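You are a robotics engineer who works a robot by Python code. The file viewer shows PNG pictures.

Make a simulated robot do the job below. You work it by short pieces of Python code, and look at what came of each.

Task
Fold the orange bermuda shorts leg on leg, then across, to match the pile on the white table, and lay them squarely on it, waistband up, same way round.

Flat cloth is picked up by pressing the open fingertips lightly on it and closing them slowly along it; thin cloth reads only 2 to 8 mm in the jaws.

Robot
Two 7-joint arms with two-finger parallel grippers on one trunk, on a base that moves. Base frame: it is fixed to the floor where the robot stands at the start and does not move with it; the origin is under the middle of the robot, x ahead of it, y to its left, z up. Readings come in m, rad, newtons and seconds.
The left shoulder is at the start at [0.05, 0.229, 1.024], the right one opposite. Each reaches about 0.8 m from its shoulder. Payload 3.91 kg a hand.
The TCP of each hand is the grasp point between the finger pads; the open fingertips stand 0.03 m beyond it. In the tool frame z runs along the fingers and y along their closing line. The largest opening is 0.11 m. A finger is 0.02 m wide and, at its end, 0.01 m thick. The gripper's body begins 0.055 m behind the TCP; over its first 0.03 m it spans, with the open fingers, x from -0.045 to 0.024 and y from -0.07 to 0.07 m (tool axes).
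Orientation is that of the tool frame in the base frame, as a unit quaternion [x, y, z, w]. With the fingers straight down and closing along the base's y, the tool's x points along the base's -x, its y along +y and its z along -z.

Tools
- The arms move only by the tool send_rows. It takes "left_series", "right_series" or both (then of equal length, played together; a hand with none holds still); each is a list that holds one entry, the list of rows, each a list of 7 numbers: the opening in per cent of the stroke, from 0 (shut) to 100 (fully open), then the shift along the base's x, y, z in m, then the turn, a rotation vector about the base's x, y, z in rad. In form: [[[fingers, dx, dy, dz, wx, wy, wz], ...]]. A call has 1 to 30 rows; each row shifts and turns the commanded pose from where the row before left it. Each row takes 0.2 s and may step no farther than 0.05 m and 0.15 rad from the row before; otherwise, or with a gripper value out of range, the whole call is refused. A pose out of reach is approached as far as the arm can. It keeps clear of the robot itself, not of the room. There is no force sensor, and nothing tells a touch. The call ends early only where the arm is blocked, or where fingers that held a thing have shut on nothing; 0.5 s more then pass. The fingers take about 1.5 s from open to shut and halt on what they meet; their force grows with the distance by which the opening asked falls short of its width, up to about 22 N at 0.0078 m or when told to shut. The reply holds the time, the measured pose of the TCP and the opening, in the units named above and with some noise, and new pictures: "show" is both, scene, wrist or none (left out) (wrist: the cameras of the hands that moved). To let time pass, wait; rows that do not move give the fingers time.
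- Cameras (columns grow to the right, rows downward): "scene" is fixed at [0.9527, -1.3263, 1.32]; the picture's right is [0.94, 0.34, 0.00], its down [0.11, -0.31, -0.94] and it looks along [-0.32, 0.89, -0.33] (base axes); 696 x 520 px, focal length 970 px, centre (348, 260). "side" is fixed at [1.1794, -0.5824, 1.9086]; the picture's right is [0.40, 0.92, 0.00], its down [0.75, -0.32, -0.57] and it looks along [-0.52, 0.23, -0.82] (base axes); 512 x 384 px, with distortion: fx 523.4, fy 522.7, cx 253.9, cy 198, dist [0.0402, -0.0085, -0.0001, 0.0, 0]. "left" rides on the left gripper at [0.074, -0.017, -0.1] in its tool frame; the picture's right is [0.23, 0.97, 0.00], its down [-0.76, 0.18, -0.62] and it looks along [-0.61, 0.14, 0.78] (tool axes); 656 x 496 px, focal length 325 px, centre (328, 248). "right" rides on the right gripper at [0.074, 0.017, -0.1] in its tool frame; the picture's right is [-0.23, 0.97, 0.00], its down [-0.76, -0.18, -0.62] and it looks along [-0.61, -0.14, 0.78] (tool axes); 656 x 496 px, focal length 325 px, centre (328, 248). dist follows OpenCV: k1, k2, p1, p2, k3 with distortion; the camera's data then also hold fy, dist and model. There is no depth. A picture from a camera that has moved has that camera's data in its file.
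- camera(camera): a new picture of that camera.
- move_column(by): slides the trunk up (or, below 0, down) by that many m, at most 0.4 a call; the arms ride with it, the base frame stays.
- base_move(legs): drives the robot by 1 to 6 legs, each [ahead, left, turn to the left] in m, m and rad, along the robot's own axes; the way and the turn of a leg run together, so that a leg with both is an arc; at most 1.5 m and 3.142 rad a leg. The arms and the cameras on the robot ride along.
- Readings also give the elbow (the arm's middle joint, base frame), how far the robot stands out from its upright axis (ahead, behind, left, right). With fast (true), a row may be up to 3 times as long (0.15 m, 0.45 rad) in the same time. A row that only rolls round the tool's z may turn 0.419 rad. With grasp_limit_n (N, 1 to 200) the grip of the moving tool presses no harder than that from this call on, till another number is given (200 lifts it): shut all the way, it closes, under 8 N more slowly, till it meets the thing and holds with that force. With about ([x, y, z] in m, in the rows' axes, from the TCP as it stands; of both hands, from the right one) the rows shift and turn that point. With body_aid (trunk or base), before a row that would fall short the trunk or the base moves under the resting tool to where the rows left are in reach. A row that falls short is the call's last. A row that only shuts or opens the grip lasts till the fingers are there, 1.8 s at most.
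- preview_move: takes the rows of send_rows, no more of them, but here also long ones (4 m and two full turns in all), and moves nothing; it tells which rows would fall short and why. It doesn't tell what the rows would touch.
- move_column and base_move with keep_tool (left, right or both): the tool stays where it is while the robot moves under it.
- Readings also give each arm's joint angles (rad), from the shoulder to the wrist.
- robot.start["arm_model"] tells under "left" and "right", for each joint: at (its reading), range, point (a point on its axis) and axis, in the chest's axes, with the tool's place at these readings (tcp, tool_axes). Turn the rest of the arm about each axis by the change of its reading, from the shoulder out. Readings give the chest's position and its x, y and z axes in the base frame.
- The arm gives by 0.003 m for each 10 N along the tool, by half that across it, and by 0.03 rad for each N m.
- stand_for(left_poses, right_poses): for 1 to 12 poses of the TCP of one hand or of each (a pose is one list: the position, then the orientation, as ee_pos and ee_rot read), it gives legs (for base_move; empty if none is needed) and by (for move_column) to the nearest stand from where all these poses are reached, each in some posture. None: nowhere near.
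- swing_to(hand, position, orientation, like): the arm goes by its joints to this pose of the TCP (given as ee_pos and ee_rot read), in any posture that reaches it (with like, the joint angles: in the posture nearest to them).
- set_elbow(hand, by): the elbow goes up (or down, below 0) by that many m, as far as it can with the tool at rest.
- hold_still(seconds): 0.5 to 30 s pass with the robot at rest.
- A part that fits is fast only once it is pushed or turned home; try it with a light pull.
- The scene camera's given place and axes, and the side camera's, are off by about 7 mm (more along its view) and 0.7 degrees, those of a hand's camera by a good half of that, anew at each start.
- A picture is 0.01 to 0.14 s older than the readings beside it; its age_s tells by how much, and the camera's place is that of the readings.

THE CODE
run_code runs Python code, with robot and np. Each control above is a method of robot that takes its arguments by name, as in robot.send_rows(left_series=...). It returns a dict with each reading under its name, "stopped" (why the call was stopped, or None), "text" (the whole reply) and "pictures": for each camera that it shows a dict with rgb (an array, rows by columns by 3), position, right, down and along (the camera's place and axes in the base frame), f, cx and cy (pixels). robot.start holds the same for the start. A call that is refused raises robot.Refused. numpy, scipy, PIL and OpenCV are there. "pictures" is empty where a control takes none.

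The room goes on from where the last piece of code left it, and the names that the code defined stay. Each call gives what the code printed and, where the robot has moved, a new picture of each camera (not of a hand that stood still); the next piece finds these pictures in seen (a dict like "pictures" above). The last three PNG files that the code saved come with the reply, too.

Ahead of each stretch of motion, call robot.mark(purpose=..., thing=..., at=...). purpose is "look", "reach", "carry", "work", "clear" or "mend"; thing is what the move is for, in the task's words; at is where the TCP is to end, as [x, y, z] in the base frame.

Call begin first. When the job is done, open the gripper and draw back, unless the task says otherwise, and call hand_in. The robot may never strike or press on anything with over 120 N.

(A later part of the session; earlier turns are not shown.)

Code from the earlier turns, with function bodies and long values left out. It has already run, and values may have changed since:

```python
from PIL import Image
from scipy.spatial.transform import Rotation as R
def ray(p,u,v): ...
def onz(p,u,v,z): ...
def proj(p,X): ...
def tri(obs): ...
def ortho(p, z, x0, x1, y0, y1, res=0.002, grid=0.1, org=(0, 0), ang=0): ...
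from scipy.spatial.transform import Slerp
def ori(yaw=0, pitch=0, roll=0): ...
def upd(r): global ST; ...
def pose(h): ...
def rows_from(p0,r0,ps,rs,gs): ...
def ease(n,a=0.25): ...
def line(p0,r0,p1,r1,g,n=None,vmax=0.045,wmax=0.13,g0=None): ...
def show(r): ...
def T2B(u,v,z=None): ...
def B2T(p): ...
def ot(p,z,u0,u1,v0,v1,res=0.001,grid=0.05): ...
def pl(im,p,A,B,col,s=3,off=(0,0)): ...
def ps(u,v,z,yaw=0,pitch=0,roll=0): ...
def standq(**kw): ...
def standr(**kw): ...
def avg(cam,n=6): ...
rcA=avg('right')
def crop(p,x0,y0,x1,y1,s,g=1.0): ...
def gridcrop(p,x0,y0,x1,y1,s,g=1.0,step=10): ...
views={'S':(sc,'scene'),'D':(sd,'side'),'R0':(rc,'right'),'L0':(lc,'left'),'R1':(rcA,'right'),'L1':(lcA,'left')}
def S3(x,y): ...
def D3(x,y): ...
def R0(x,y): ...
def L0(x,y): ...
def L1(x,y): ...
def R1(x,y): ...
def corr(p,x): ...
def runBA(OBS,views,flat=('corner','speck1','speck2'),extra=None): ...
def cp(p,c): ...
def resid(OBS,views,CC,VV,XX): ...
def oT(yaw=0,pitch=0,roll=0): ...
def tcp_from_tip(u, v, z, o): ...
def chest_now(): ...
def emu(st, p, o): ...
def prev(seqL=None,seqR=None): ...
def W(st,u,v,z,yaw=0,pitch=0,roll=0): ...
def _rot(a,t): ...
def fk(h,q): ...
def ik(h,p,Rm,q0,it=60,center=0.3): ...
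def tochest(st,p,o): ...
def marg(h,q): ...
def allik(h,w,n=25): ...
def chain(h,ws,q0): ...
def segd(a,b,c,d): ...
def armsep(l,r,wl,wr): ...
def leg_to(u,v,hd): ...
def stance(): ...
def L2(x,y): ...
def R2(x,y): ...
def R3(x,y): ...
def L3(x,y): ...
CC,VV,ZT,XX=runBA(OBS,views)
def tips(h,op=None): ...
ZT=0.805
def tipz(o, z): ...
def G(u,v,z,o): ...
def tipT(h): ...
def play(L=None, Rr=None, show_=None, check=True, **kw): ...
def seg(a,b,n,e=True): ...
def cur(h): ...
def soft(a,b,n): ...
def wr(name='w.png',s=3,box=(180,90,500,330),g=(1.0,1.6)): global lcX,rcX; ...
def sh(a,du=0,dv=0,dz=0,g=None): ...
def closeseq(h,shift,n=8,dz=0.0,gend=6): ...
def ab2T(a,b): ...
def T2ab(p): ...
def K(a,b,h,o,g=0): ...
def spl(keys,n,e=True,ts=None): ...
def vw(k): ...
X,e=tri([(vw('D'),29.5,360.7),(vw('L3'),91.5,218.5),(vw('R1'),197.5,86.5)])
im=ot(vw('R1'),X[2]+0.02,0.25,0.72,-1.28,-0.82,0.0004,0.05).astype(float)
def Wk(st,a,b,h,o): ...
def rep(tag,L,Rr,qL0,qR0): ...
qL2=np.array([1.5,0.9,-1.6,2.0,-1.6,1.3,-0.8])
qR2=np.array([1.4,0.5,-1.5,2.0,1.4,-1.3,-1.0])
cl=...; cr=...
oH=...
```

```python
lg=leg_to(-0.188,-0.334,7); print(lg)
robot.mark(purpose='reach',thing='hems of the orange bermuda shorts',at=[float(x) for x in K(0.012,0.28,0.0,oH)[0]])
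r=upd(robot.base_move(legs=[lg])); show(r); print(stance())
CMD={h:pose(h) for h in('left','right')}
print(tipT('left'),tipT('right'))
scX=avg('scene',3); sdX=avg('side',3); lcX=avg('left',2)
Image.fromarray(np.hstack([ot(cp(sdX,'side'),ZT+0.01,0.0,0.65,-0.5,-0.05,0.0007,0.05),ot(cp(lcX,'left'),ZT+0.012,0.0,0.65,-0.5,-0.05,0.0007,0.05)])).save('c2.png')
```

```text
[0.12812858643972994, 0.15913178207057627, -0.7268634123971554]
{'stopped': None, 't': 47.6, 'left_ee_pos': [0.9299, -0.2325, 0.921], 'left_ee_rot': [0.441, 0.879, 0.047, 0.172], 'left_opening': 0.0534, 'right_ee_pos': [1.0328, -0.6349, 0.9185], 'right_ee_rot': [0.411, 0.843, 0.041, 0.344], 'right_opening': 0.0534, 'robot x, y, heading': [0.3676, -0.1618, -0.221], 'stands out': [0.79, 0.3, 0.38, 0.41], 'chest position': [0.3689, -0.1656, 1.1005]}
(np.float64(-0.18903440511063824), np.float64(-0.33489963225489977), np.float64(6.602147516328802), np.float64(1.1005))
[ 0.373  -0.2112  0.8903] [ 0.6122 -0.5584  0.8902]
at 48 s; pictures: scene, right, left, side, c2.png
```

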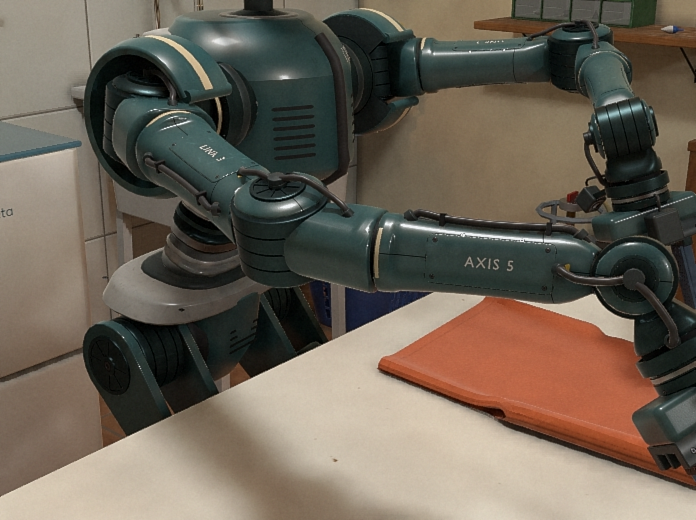

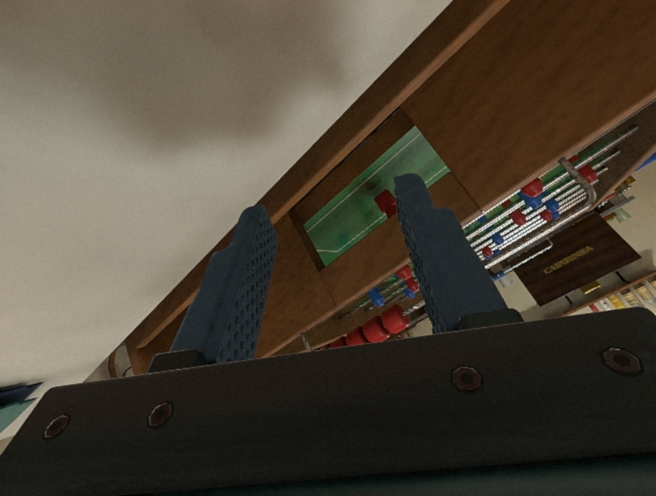

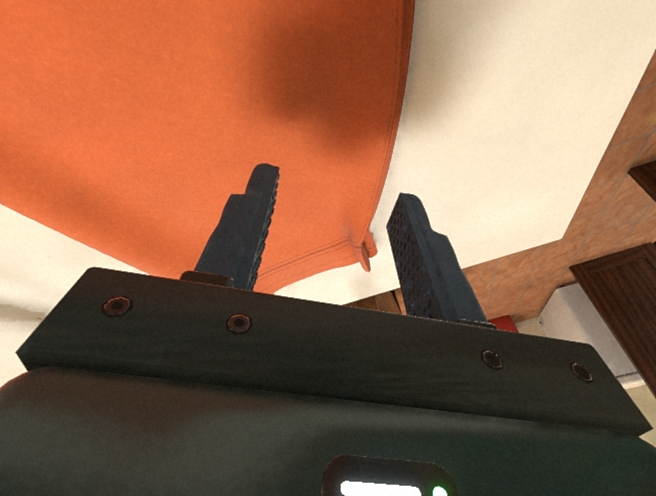

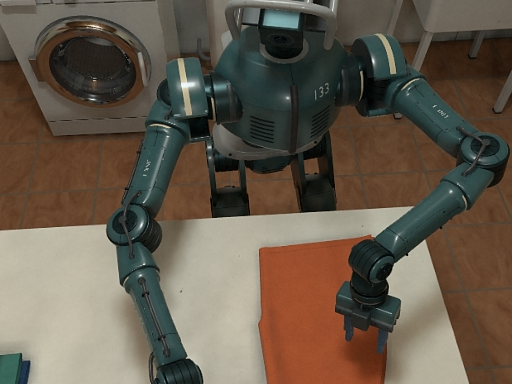

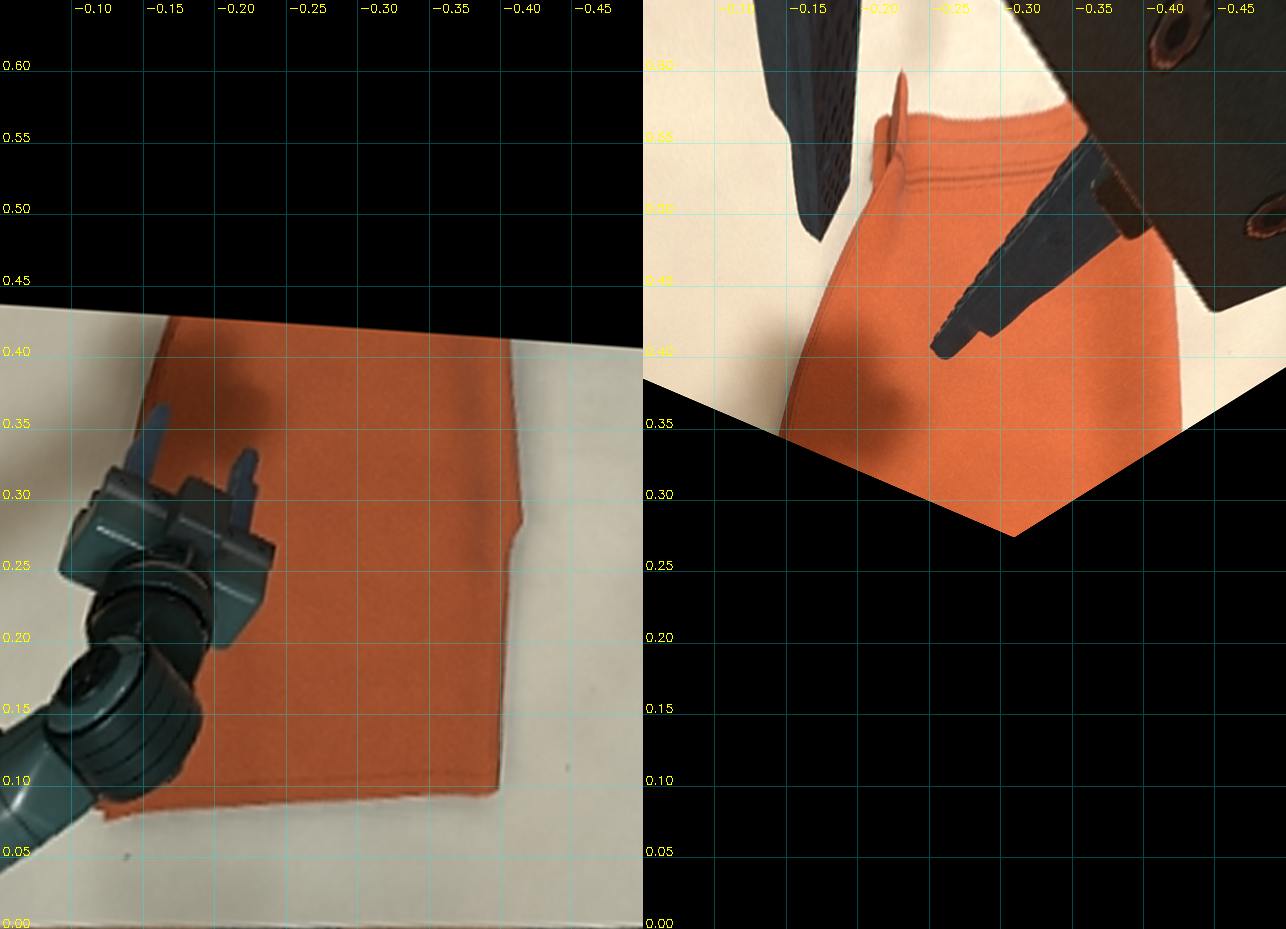

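```python
oH=oT(93,0,-8)
def mid(h,goal,f):
    return Slerp([0,1],R.concatenate([CMD[h][1],goal]))(f)
L=spl([cur('left'),(K(0.13,0.27,0.11,oH)[0],mid('left',oH,0.55),55),K(0.018,0.272,0.065,oH,55),K(0.014,0.272,0.012,oH,55)],24,False,ts=[0,10.5,19.5,24])
Rr=spl([cur('right'),(K(0.22,0.0,0.12,oH)[0],mid('right',oH,0.55),55),K(0.02,0.066,0.065,oH,55),K(0.014,0.068,0.012,oH,55)],24,False,ts=[0,10.5,19.5,24])
for h,sq in(('left',L),('right',Rr)):
    rw=np.array(rows_from(*CMD[h],[s[0] for s in sq],[s[1] for s in sq],[s[2] for s in sq])); print(np.linalg.norm(rw[:,1:4],axis=1).round(3),np.linalg.norm(rw[:,4:],axis=1).max())
r=play(L,Rr)
if r: wr(box=(130,40,560,330),s=2.5)
```

```text
[0.02  0.019 0.018 0.018 0.017 0.016 0.016 0.015 0.014 0.014 0.014 0.015 0.016 0.017 0.016 0.015 0.014 0.012 0.009 0.008 0.01  0.012 0.013 0.014] 0.11652100378020595
[0.035 0.034 0.033 0.032 0.031 0.03  0.029 0.029 0.028 0.027 0.026 0.029 0.03  0.031 0.03  0.028 0.024 0.019 0.014 0.009 0.011 0.012 0.013 0.014] 0.11691885370913396
left tip [ 0.0927 -0.1564  0.8162] err mm [ 0.5  0.1 -0.8] rot err 0.003 open 0.0593 q [1.534, 0.819, -1.831, 2.452, -1.951, 1.415, 0.042]
right tip [ 0.1038 -0.3601  0.8162] err mm [ 0.2  0.2 -0.8] rot err 0.002 open 0.0593 q [1.4, 0.456, -1.689, 2.332, 1.197, -1.592, 0.382]
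t 52.7 stopped None
at 53 s; pictures: scene, right, left, side, w.png
```

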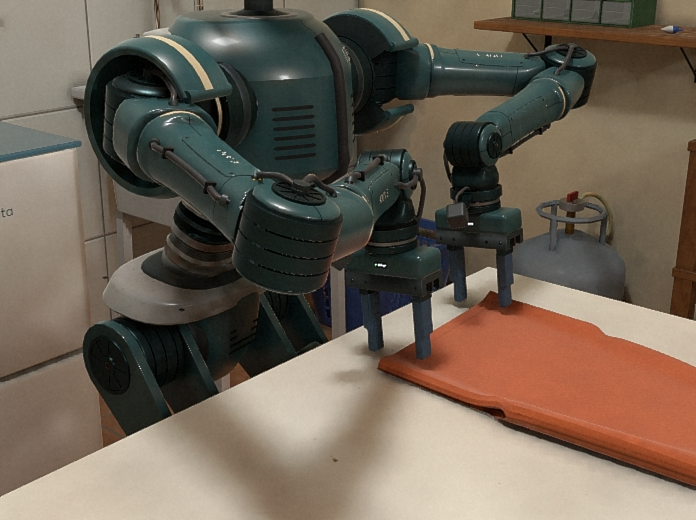

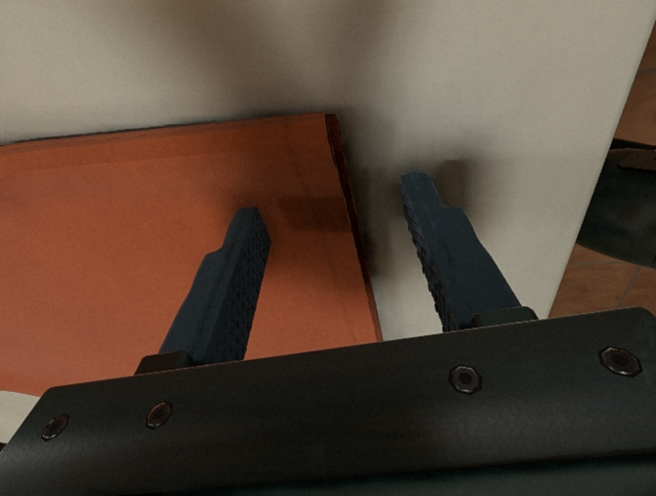

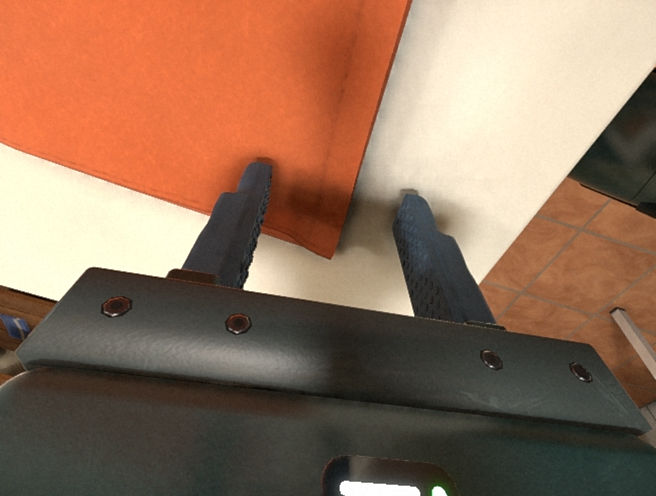

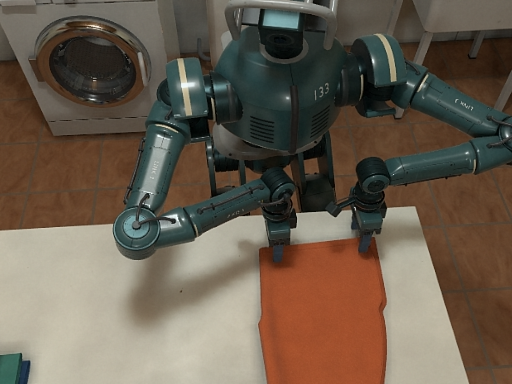

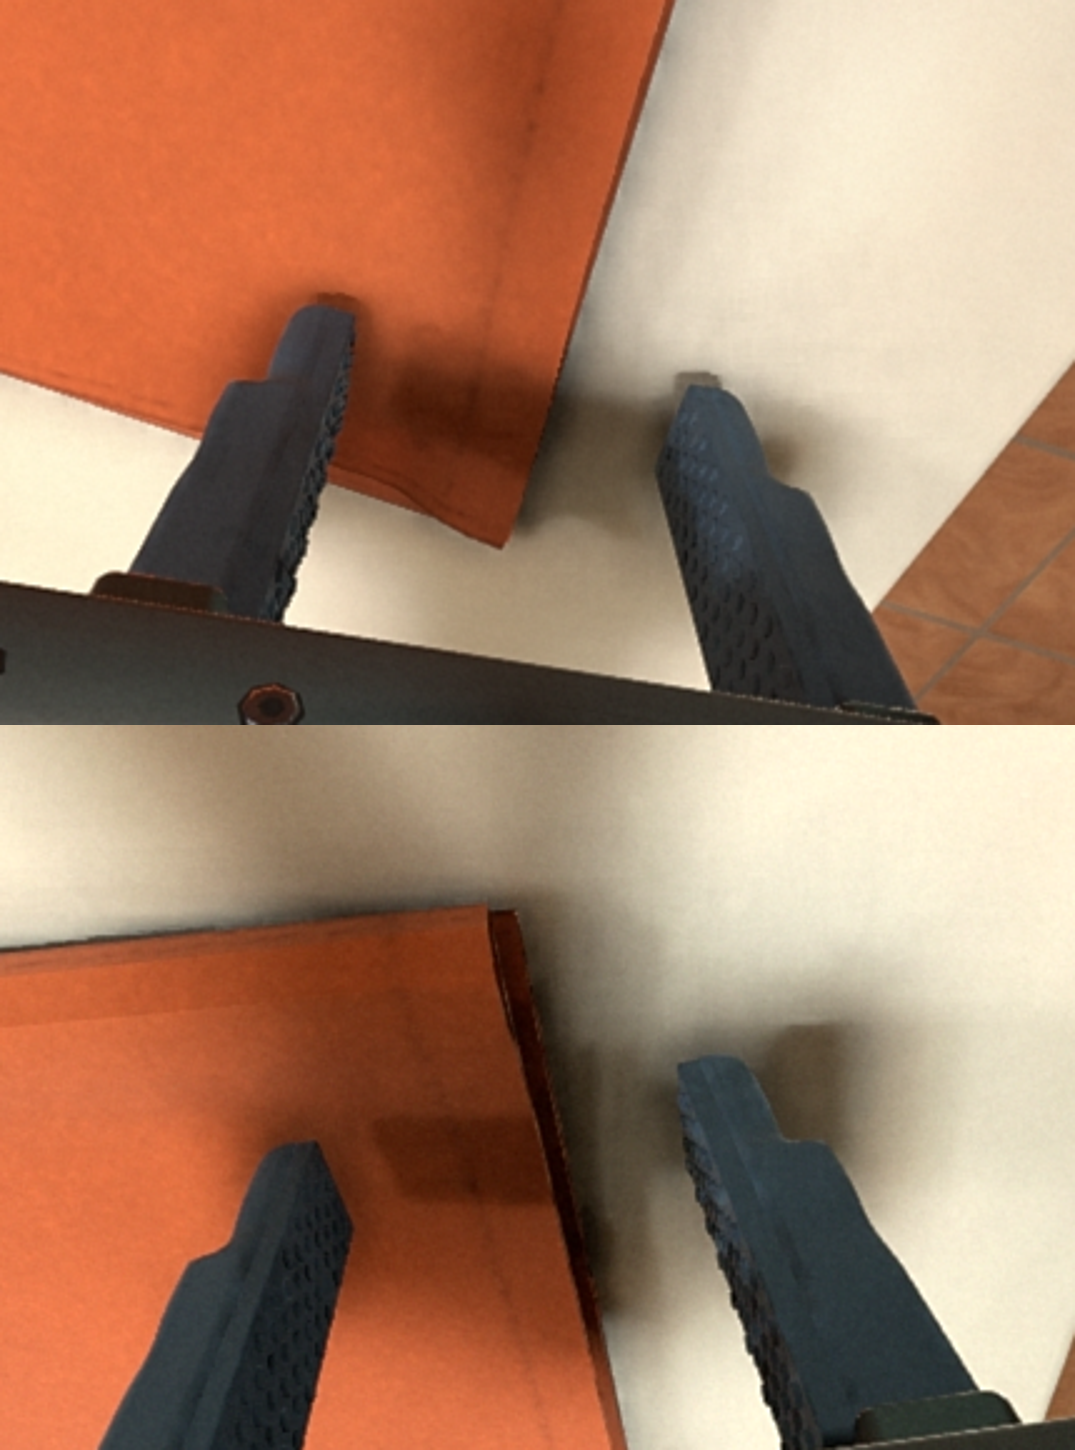

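```python
oH=oT(93,0,-5)
r=play(seg(cur('left'),K(0.015,0.272,0.001,oH,55),3),seg(cur('right'),K(0.016,0.068,0.001,oH,55),3))
wr(box=(130,40,560,330),s=2.5)
```

```text
left tip [ 0.0931 -0.1561  0.8058] err mm [ 0.   0.7 -0.2] rot err 0.005 open 0.0593 q [1.511, 0.817, -1.836, 2.407, -1.92, 1.393, -0.003]
right tip [ 0.1056 -0.3599  0.807 ] err mm [0.  0.4 1. ] rot err 0.0 open 0.0596 q [1.377, 0.471, -1.689, 2.29, 1.222, -1.559, 0.328]
t 53.7 stopped None
at 54 s; pictures: scene, right, left, side, w.png
```

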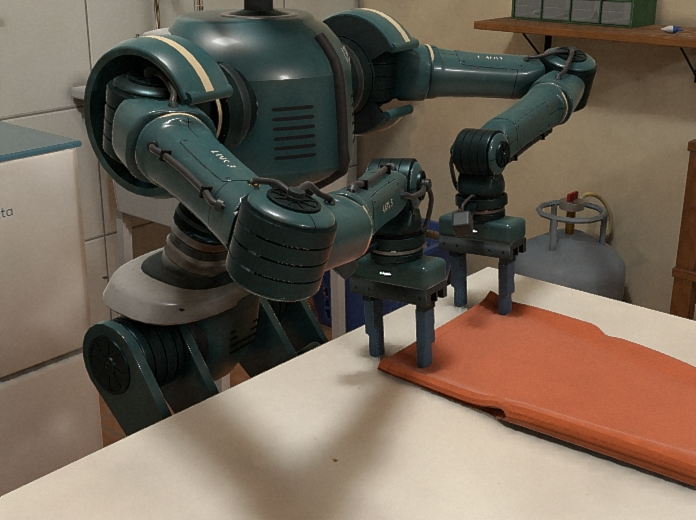

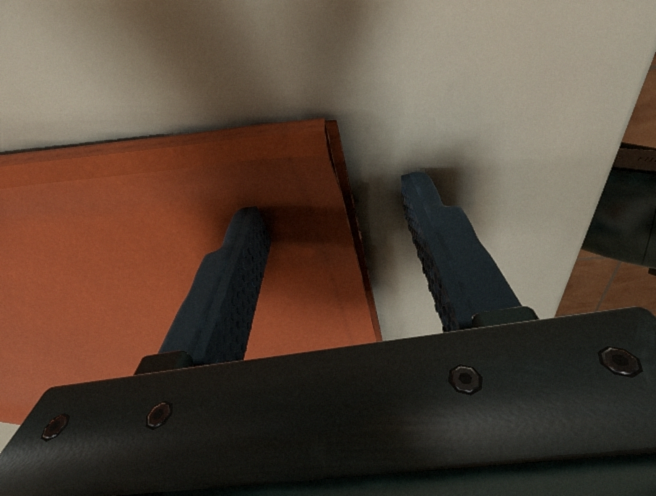

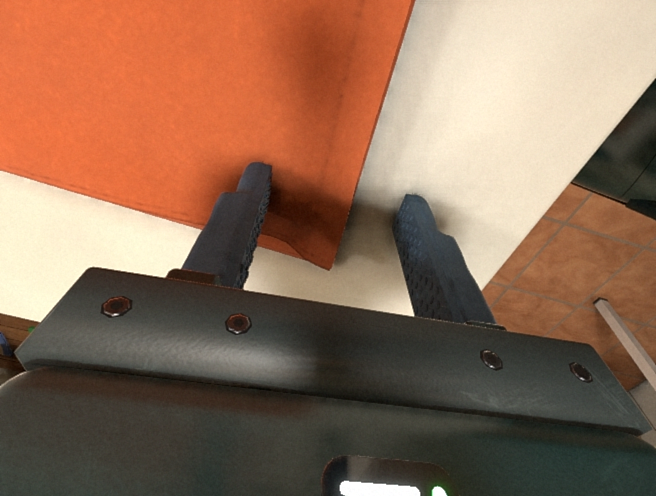

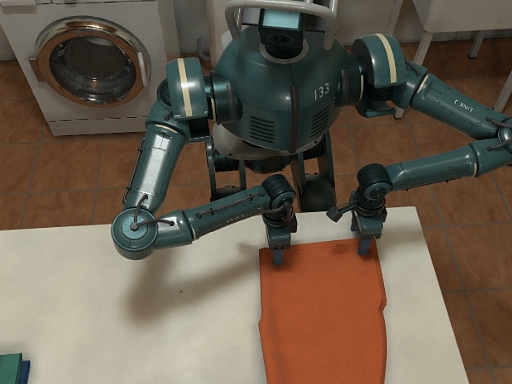

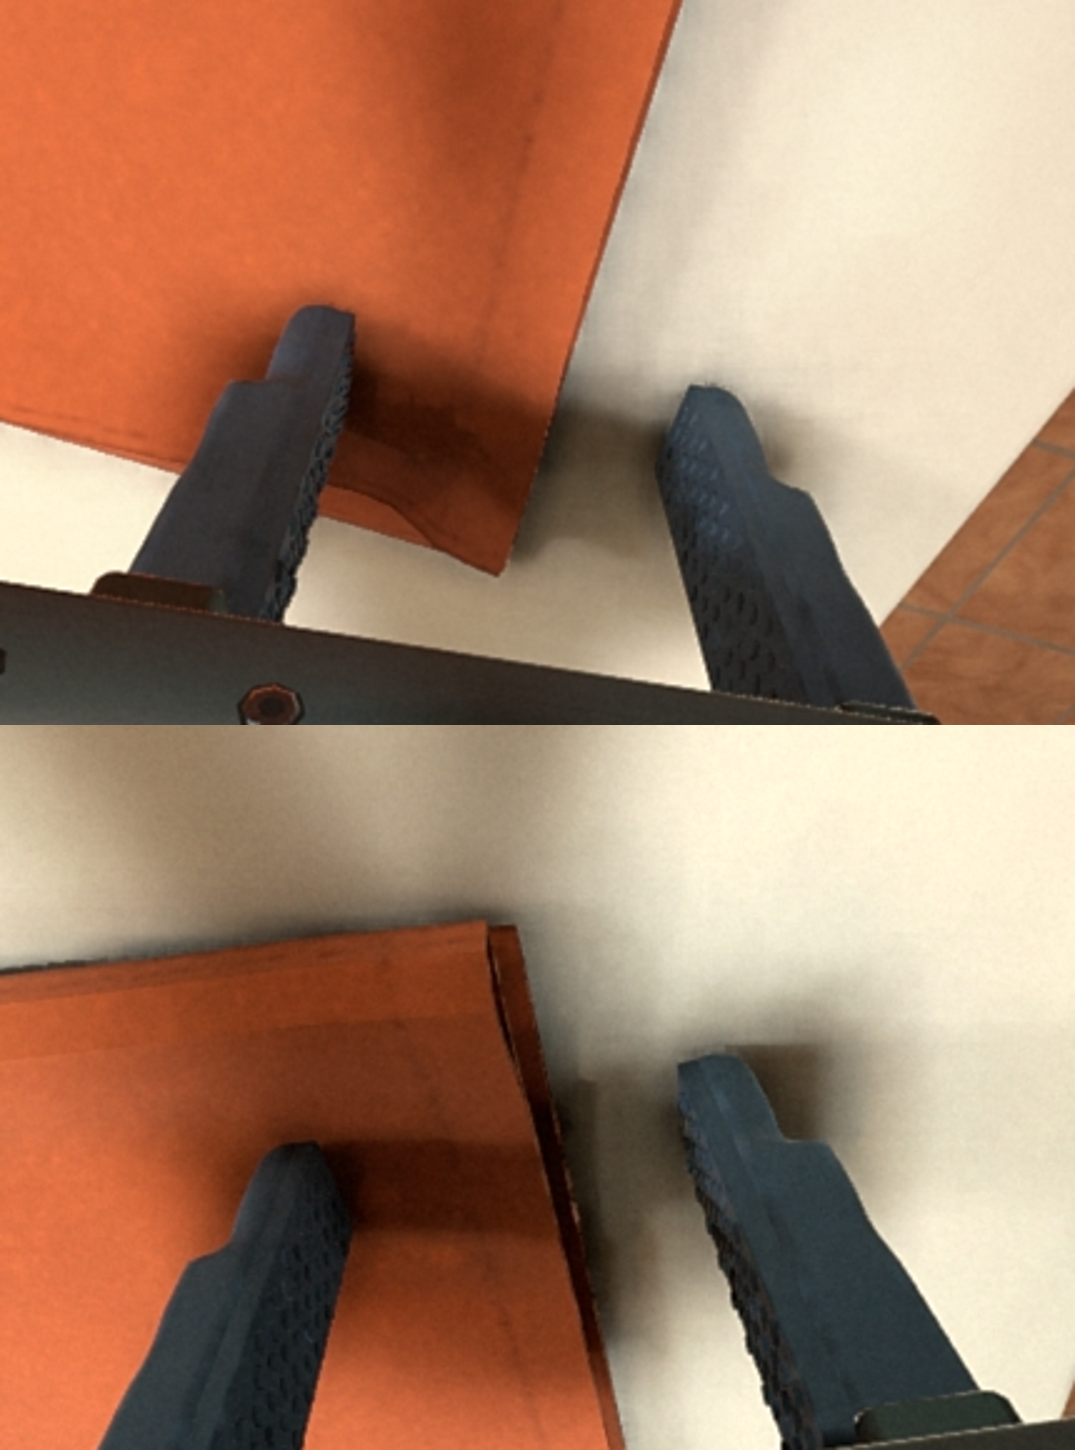

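```python
robot.mark(purpose='work',thing='pinch both hems of the orange bermuda shorts',at=[float(x) for x in K(0.038,0.272,0,oH)[0]])
L=spl([cur('left'),K(0.018,0.272,-0.003,oH,49),K(0.038,0.272,-0.004,oH,8)],8,False,ts=[0,1,8]); L.append((L[-1][0],oH,0))
Rr=spl([cur('right'),K(0.019,0.068,-0.001,oH,49),K(0.039,0.068,-0.002,oH,8)],8,False,ts=[0,1,8]); Rr.append((Rr[-1][0],oH,0))
r=play(L,Rr)
wr(box=(130,40,560,330),s=2.5)
scX=avg('scene',3); Image.fromarray(crop(scX,340,260,560,420,6,1.3)).save('c1.png')
```

```text
left tip [ 0.1154 -0.1568  0.8063] err mm [-1.5 -0.9  5.3] rot err 0.012 open 0.0094 q [1.515, 0.803, -1.817, 2.33, -1.89, 1.379, -0.072]
right tip [ 0.1271 -0.3576  0.8078] err mm [-1.2  1.5  4.8] rot err 0.008 open 0.0069 q [1.386, 0.49, -1.676, 2.229, 1.237, -1.536, 0.25]
t 60.3 stopped None
at 60 s; pictures: scene, right, left, side, w.png, c1.png
```

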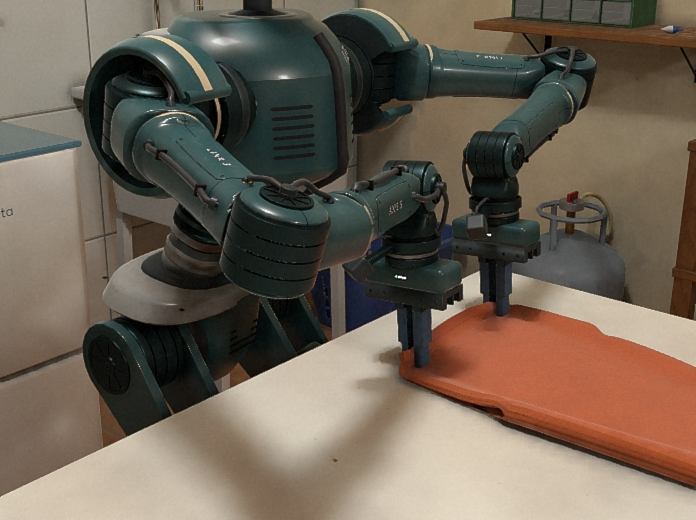

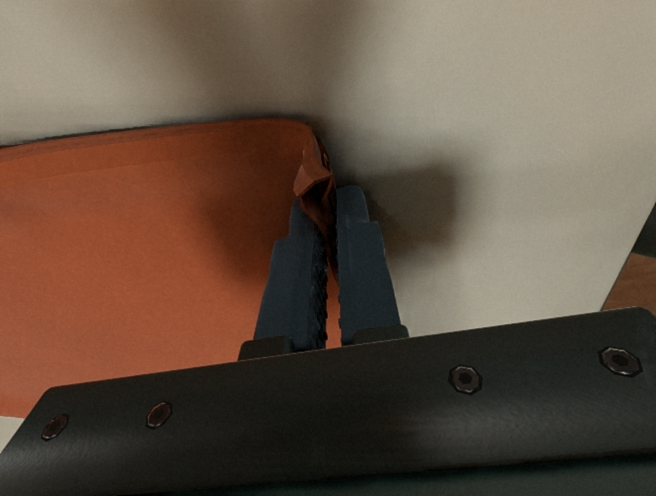

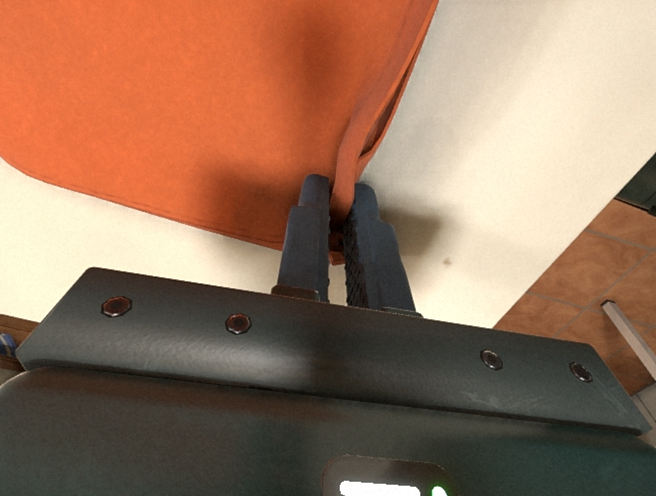

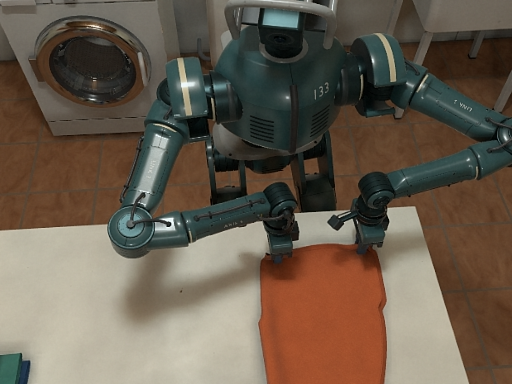

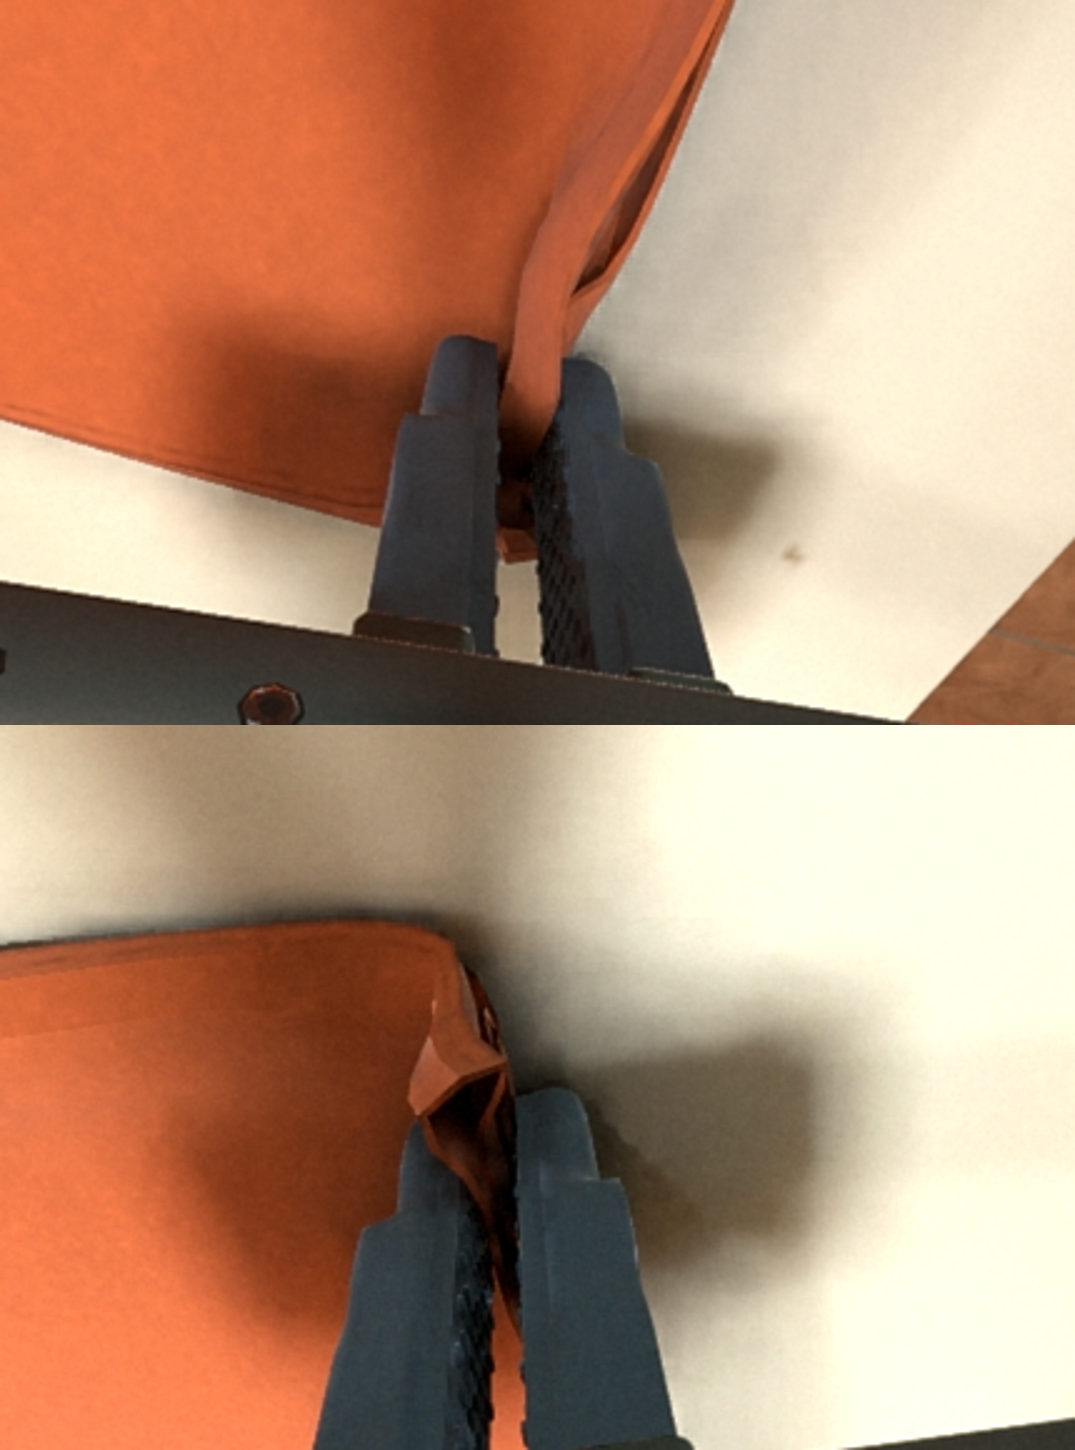

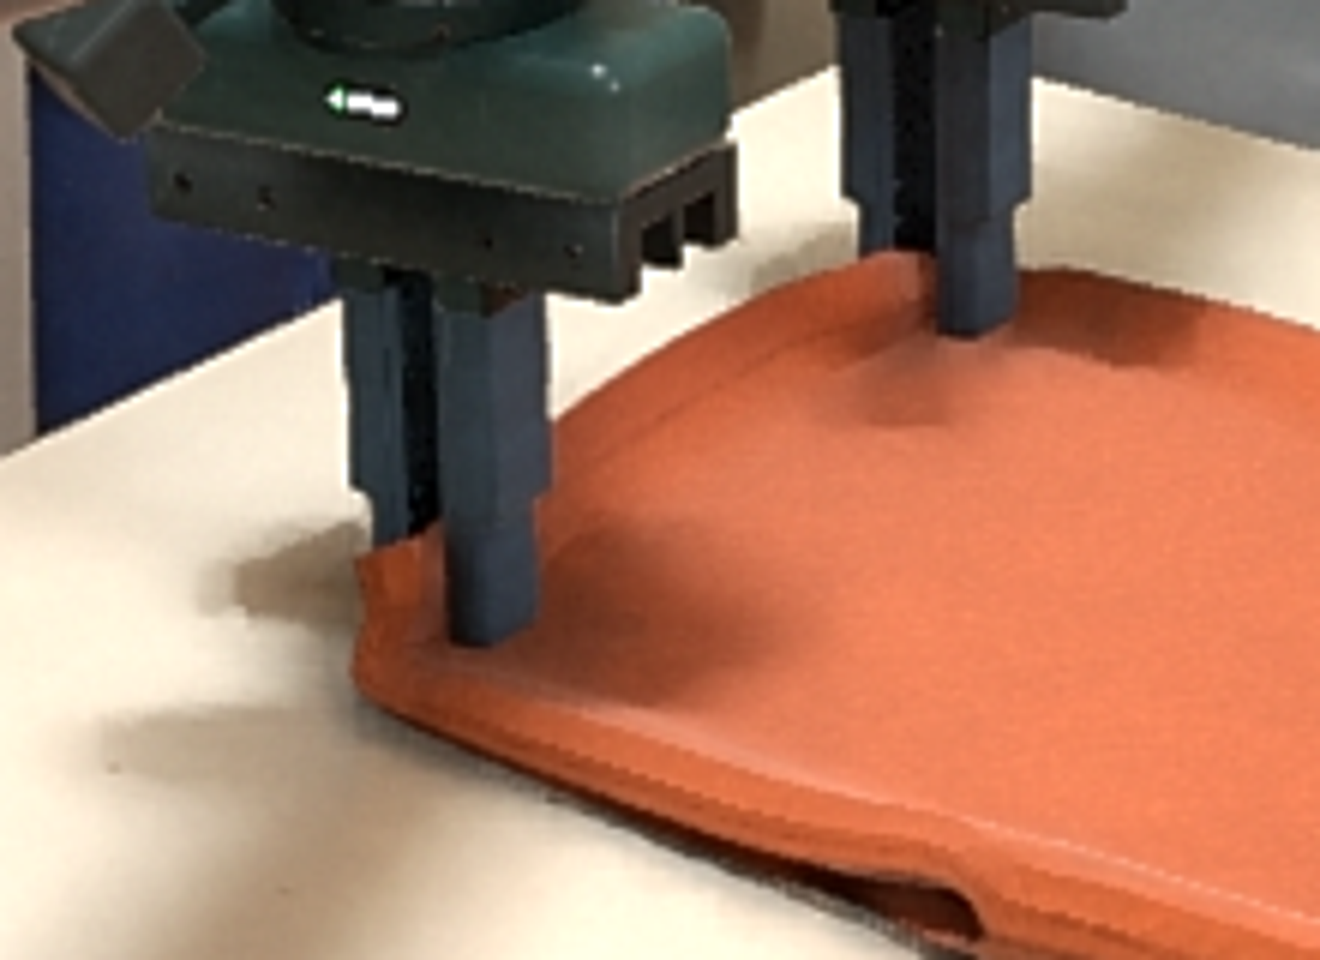

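```python
def arc(b,h):
    return spl([cur(h),K(0.055,b,0.048,oH),K(0.115,b,0.112,oH),K(0.19,b,0.160,oH)],9,ts=[0,.24,.62,1])
L=arc(0.272,'left'); Rr=arc(0.069,'right')
robot.mark(purpose='work',thing='fold the orange bermuda shorts across',at=[float(x) for x in L[-1][0]])
r=play(L,Rr)
scX=avg('scene',3); sdX=avg('side',3); Image.fromarray(crop(scX,400,170,696,500,3.5,1.4)).save('c1.png')
Image.fromarray(ot(cp(sdX,'side'),ZT+0.01,0.0,0.65,-0.5,-0.05,0.0007,0.05)).save('c2.png')
```

```text
left tip [ 0.2677 -0.1465  0.9653] err mm [-0.1  0.4  0.3] rot err 0.006 open 0.0078 q [1.784, 0.627, -1.581, 1.733, -1.454, 1.614, -0.531]
right tip [ 0.2799 -0.3493  0.9656] err mm [ 0.6 -0.   0.6] rot err 0.002 open 0.0044 q [1.663, 0.44, -1.421, 1.689, 1.593, -1.726, -0.255]
t 62.6 stopped None
at 63 s; pictures: scene, right, left, side, c1.png, c2.png
```

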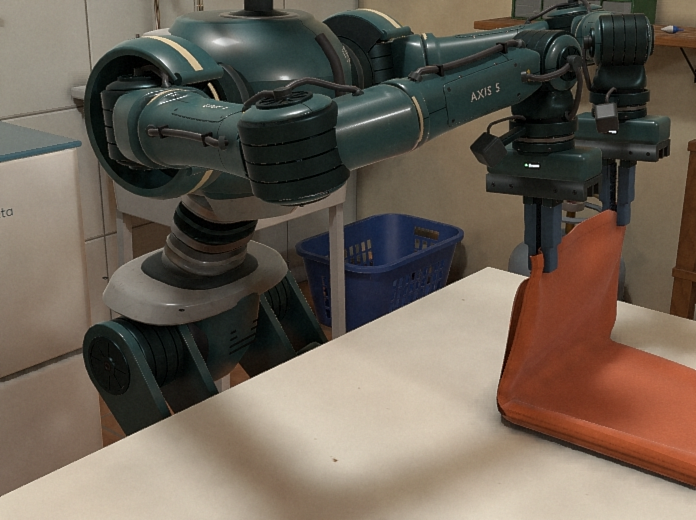

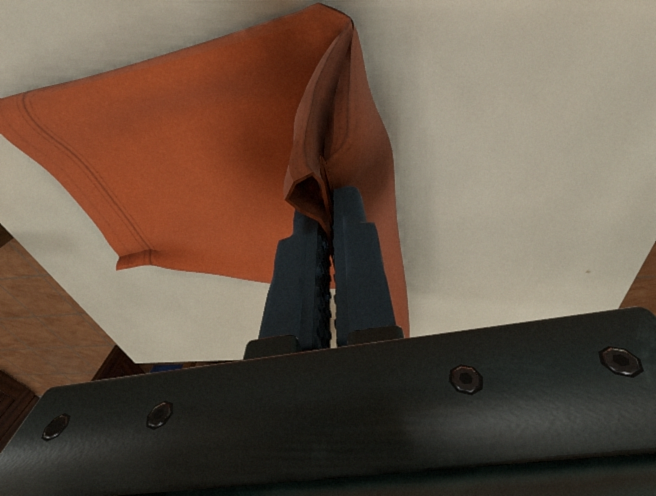

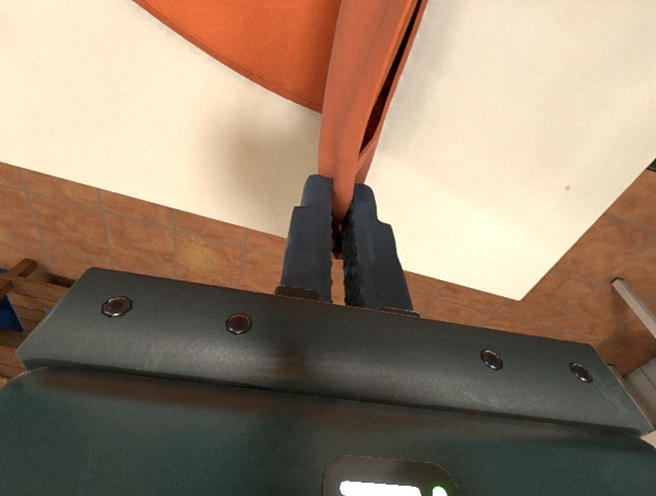

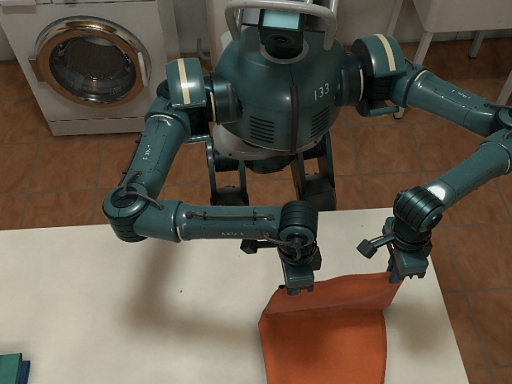

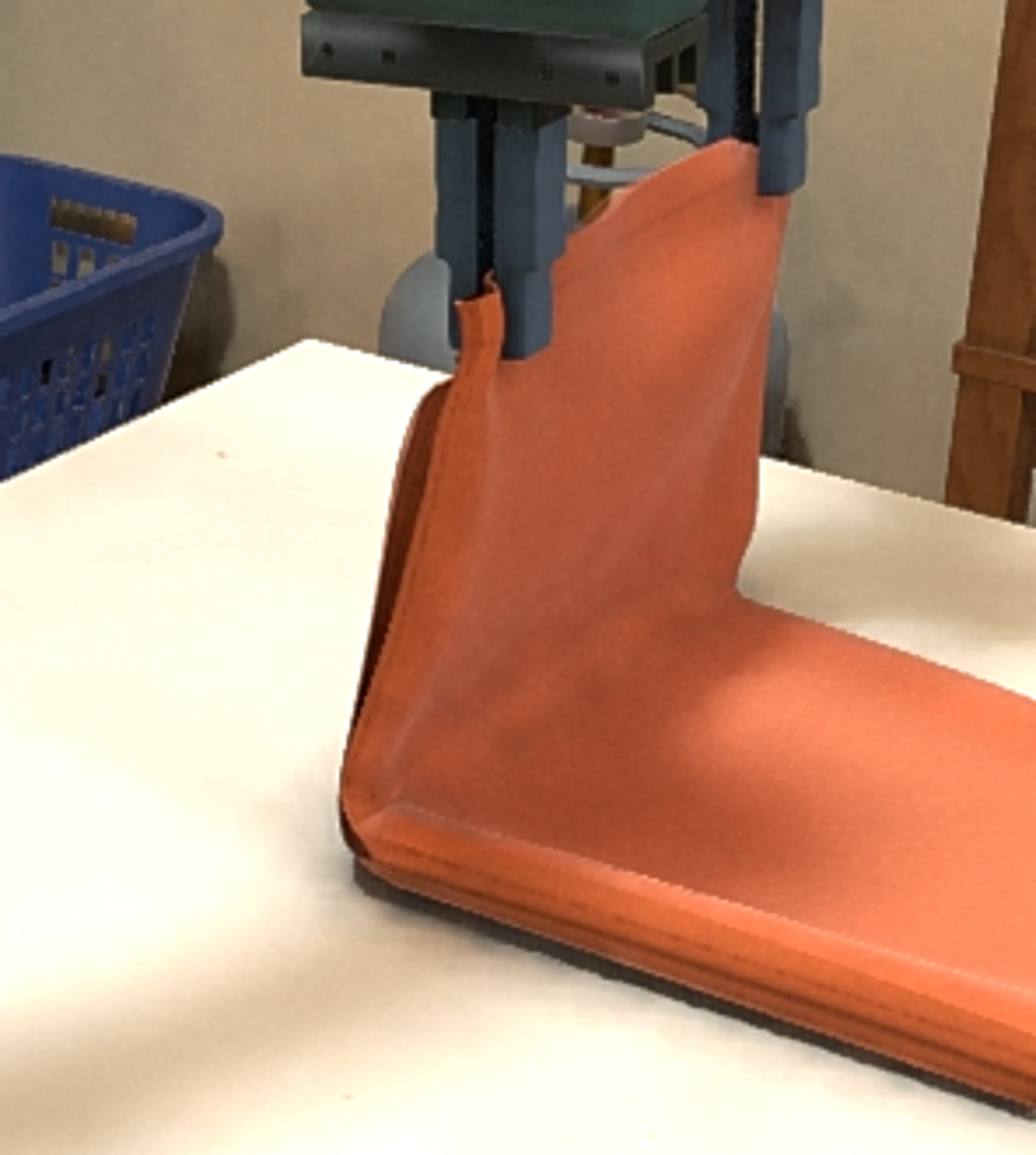

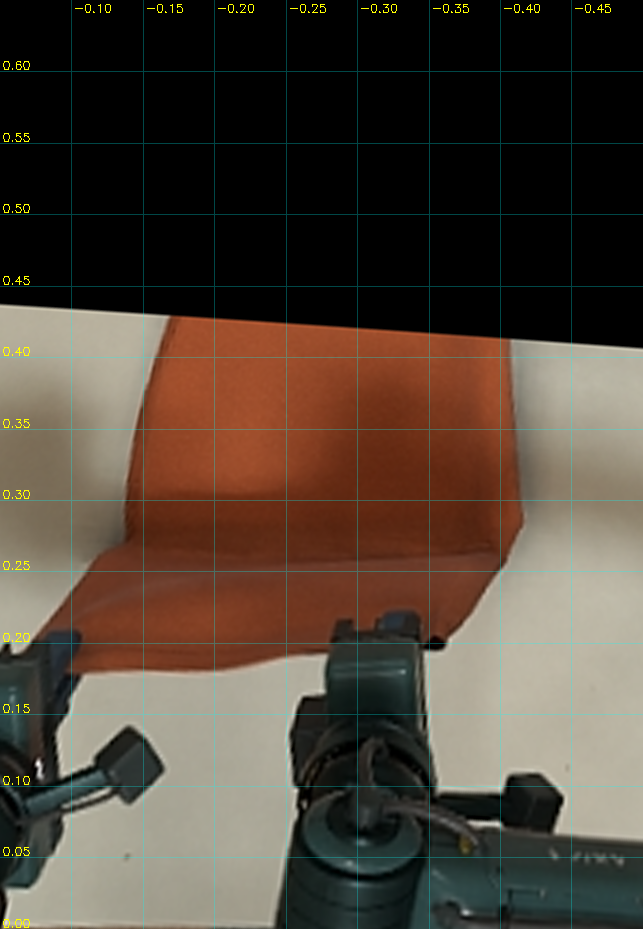

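```python
oE=oT(93,0,-3)
def down(b,h,he): return spl([cur(h),K(0.235,b,0.147,oH),K(0.30,b,0.092,oT(93,0,-4)),K(0.368,b,he,oE)],10,ts=[0,.2,.58,1])
L=down(0.272,'left',0.026); Rr=down(0.069,'right',0.030)
robot.mark(purpose='work',thing='fold the orange bermuda shorts across',at=[float(x) for x in L[-1][0]])
r=play(L,Rr)
scX=avg('scene',3); sdX=avg('side',3); Image.fromarray(crop(scX,440,270,696,520,4.5,1.4)).save('c1.png')
rcX=avg('right',2);lcX=avg('left',2)
Image.fromarray(np.hstack([ot(cp(sdX,'side'),ZT+0.015,0.2,0.65,-0.5,-0.05,0.0007,0.05),ot(cp(rcX,'right'),ZT+0.015,0.2,0.65,-0.5,-0.05,0.0007,0.05)])).save('c2.png')
```

```text
left tip [ 0.4454 -0.1365  0.8316] err mm [-0.1  0.4  0.6] rot err 0.003 open 0.0078 q [1.501, 0.052, -1.642, 0.463, -1.553, 1.429, -1.222]
right tip [ 0.457  -0.3389  0.8351] err mm [-0.   0.7  0. ] rot err 0.008 open 0.0044 q [1.47, 0.003, -1.499, 0.527, 1.426, -1.47, -0.984]
t 65.8 stopped None
at 66 s; pictures: scene, right, left, side, c1.png, c2.png
```

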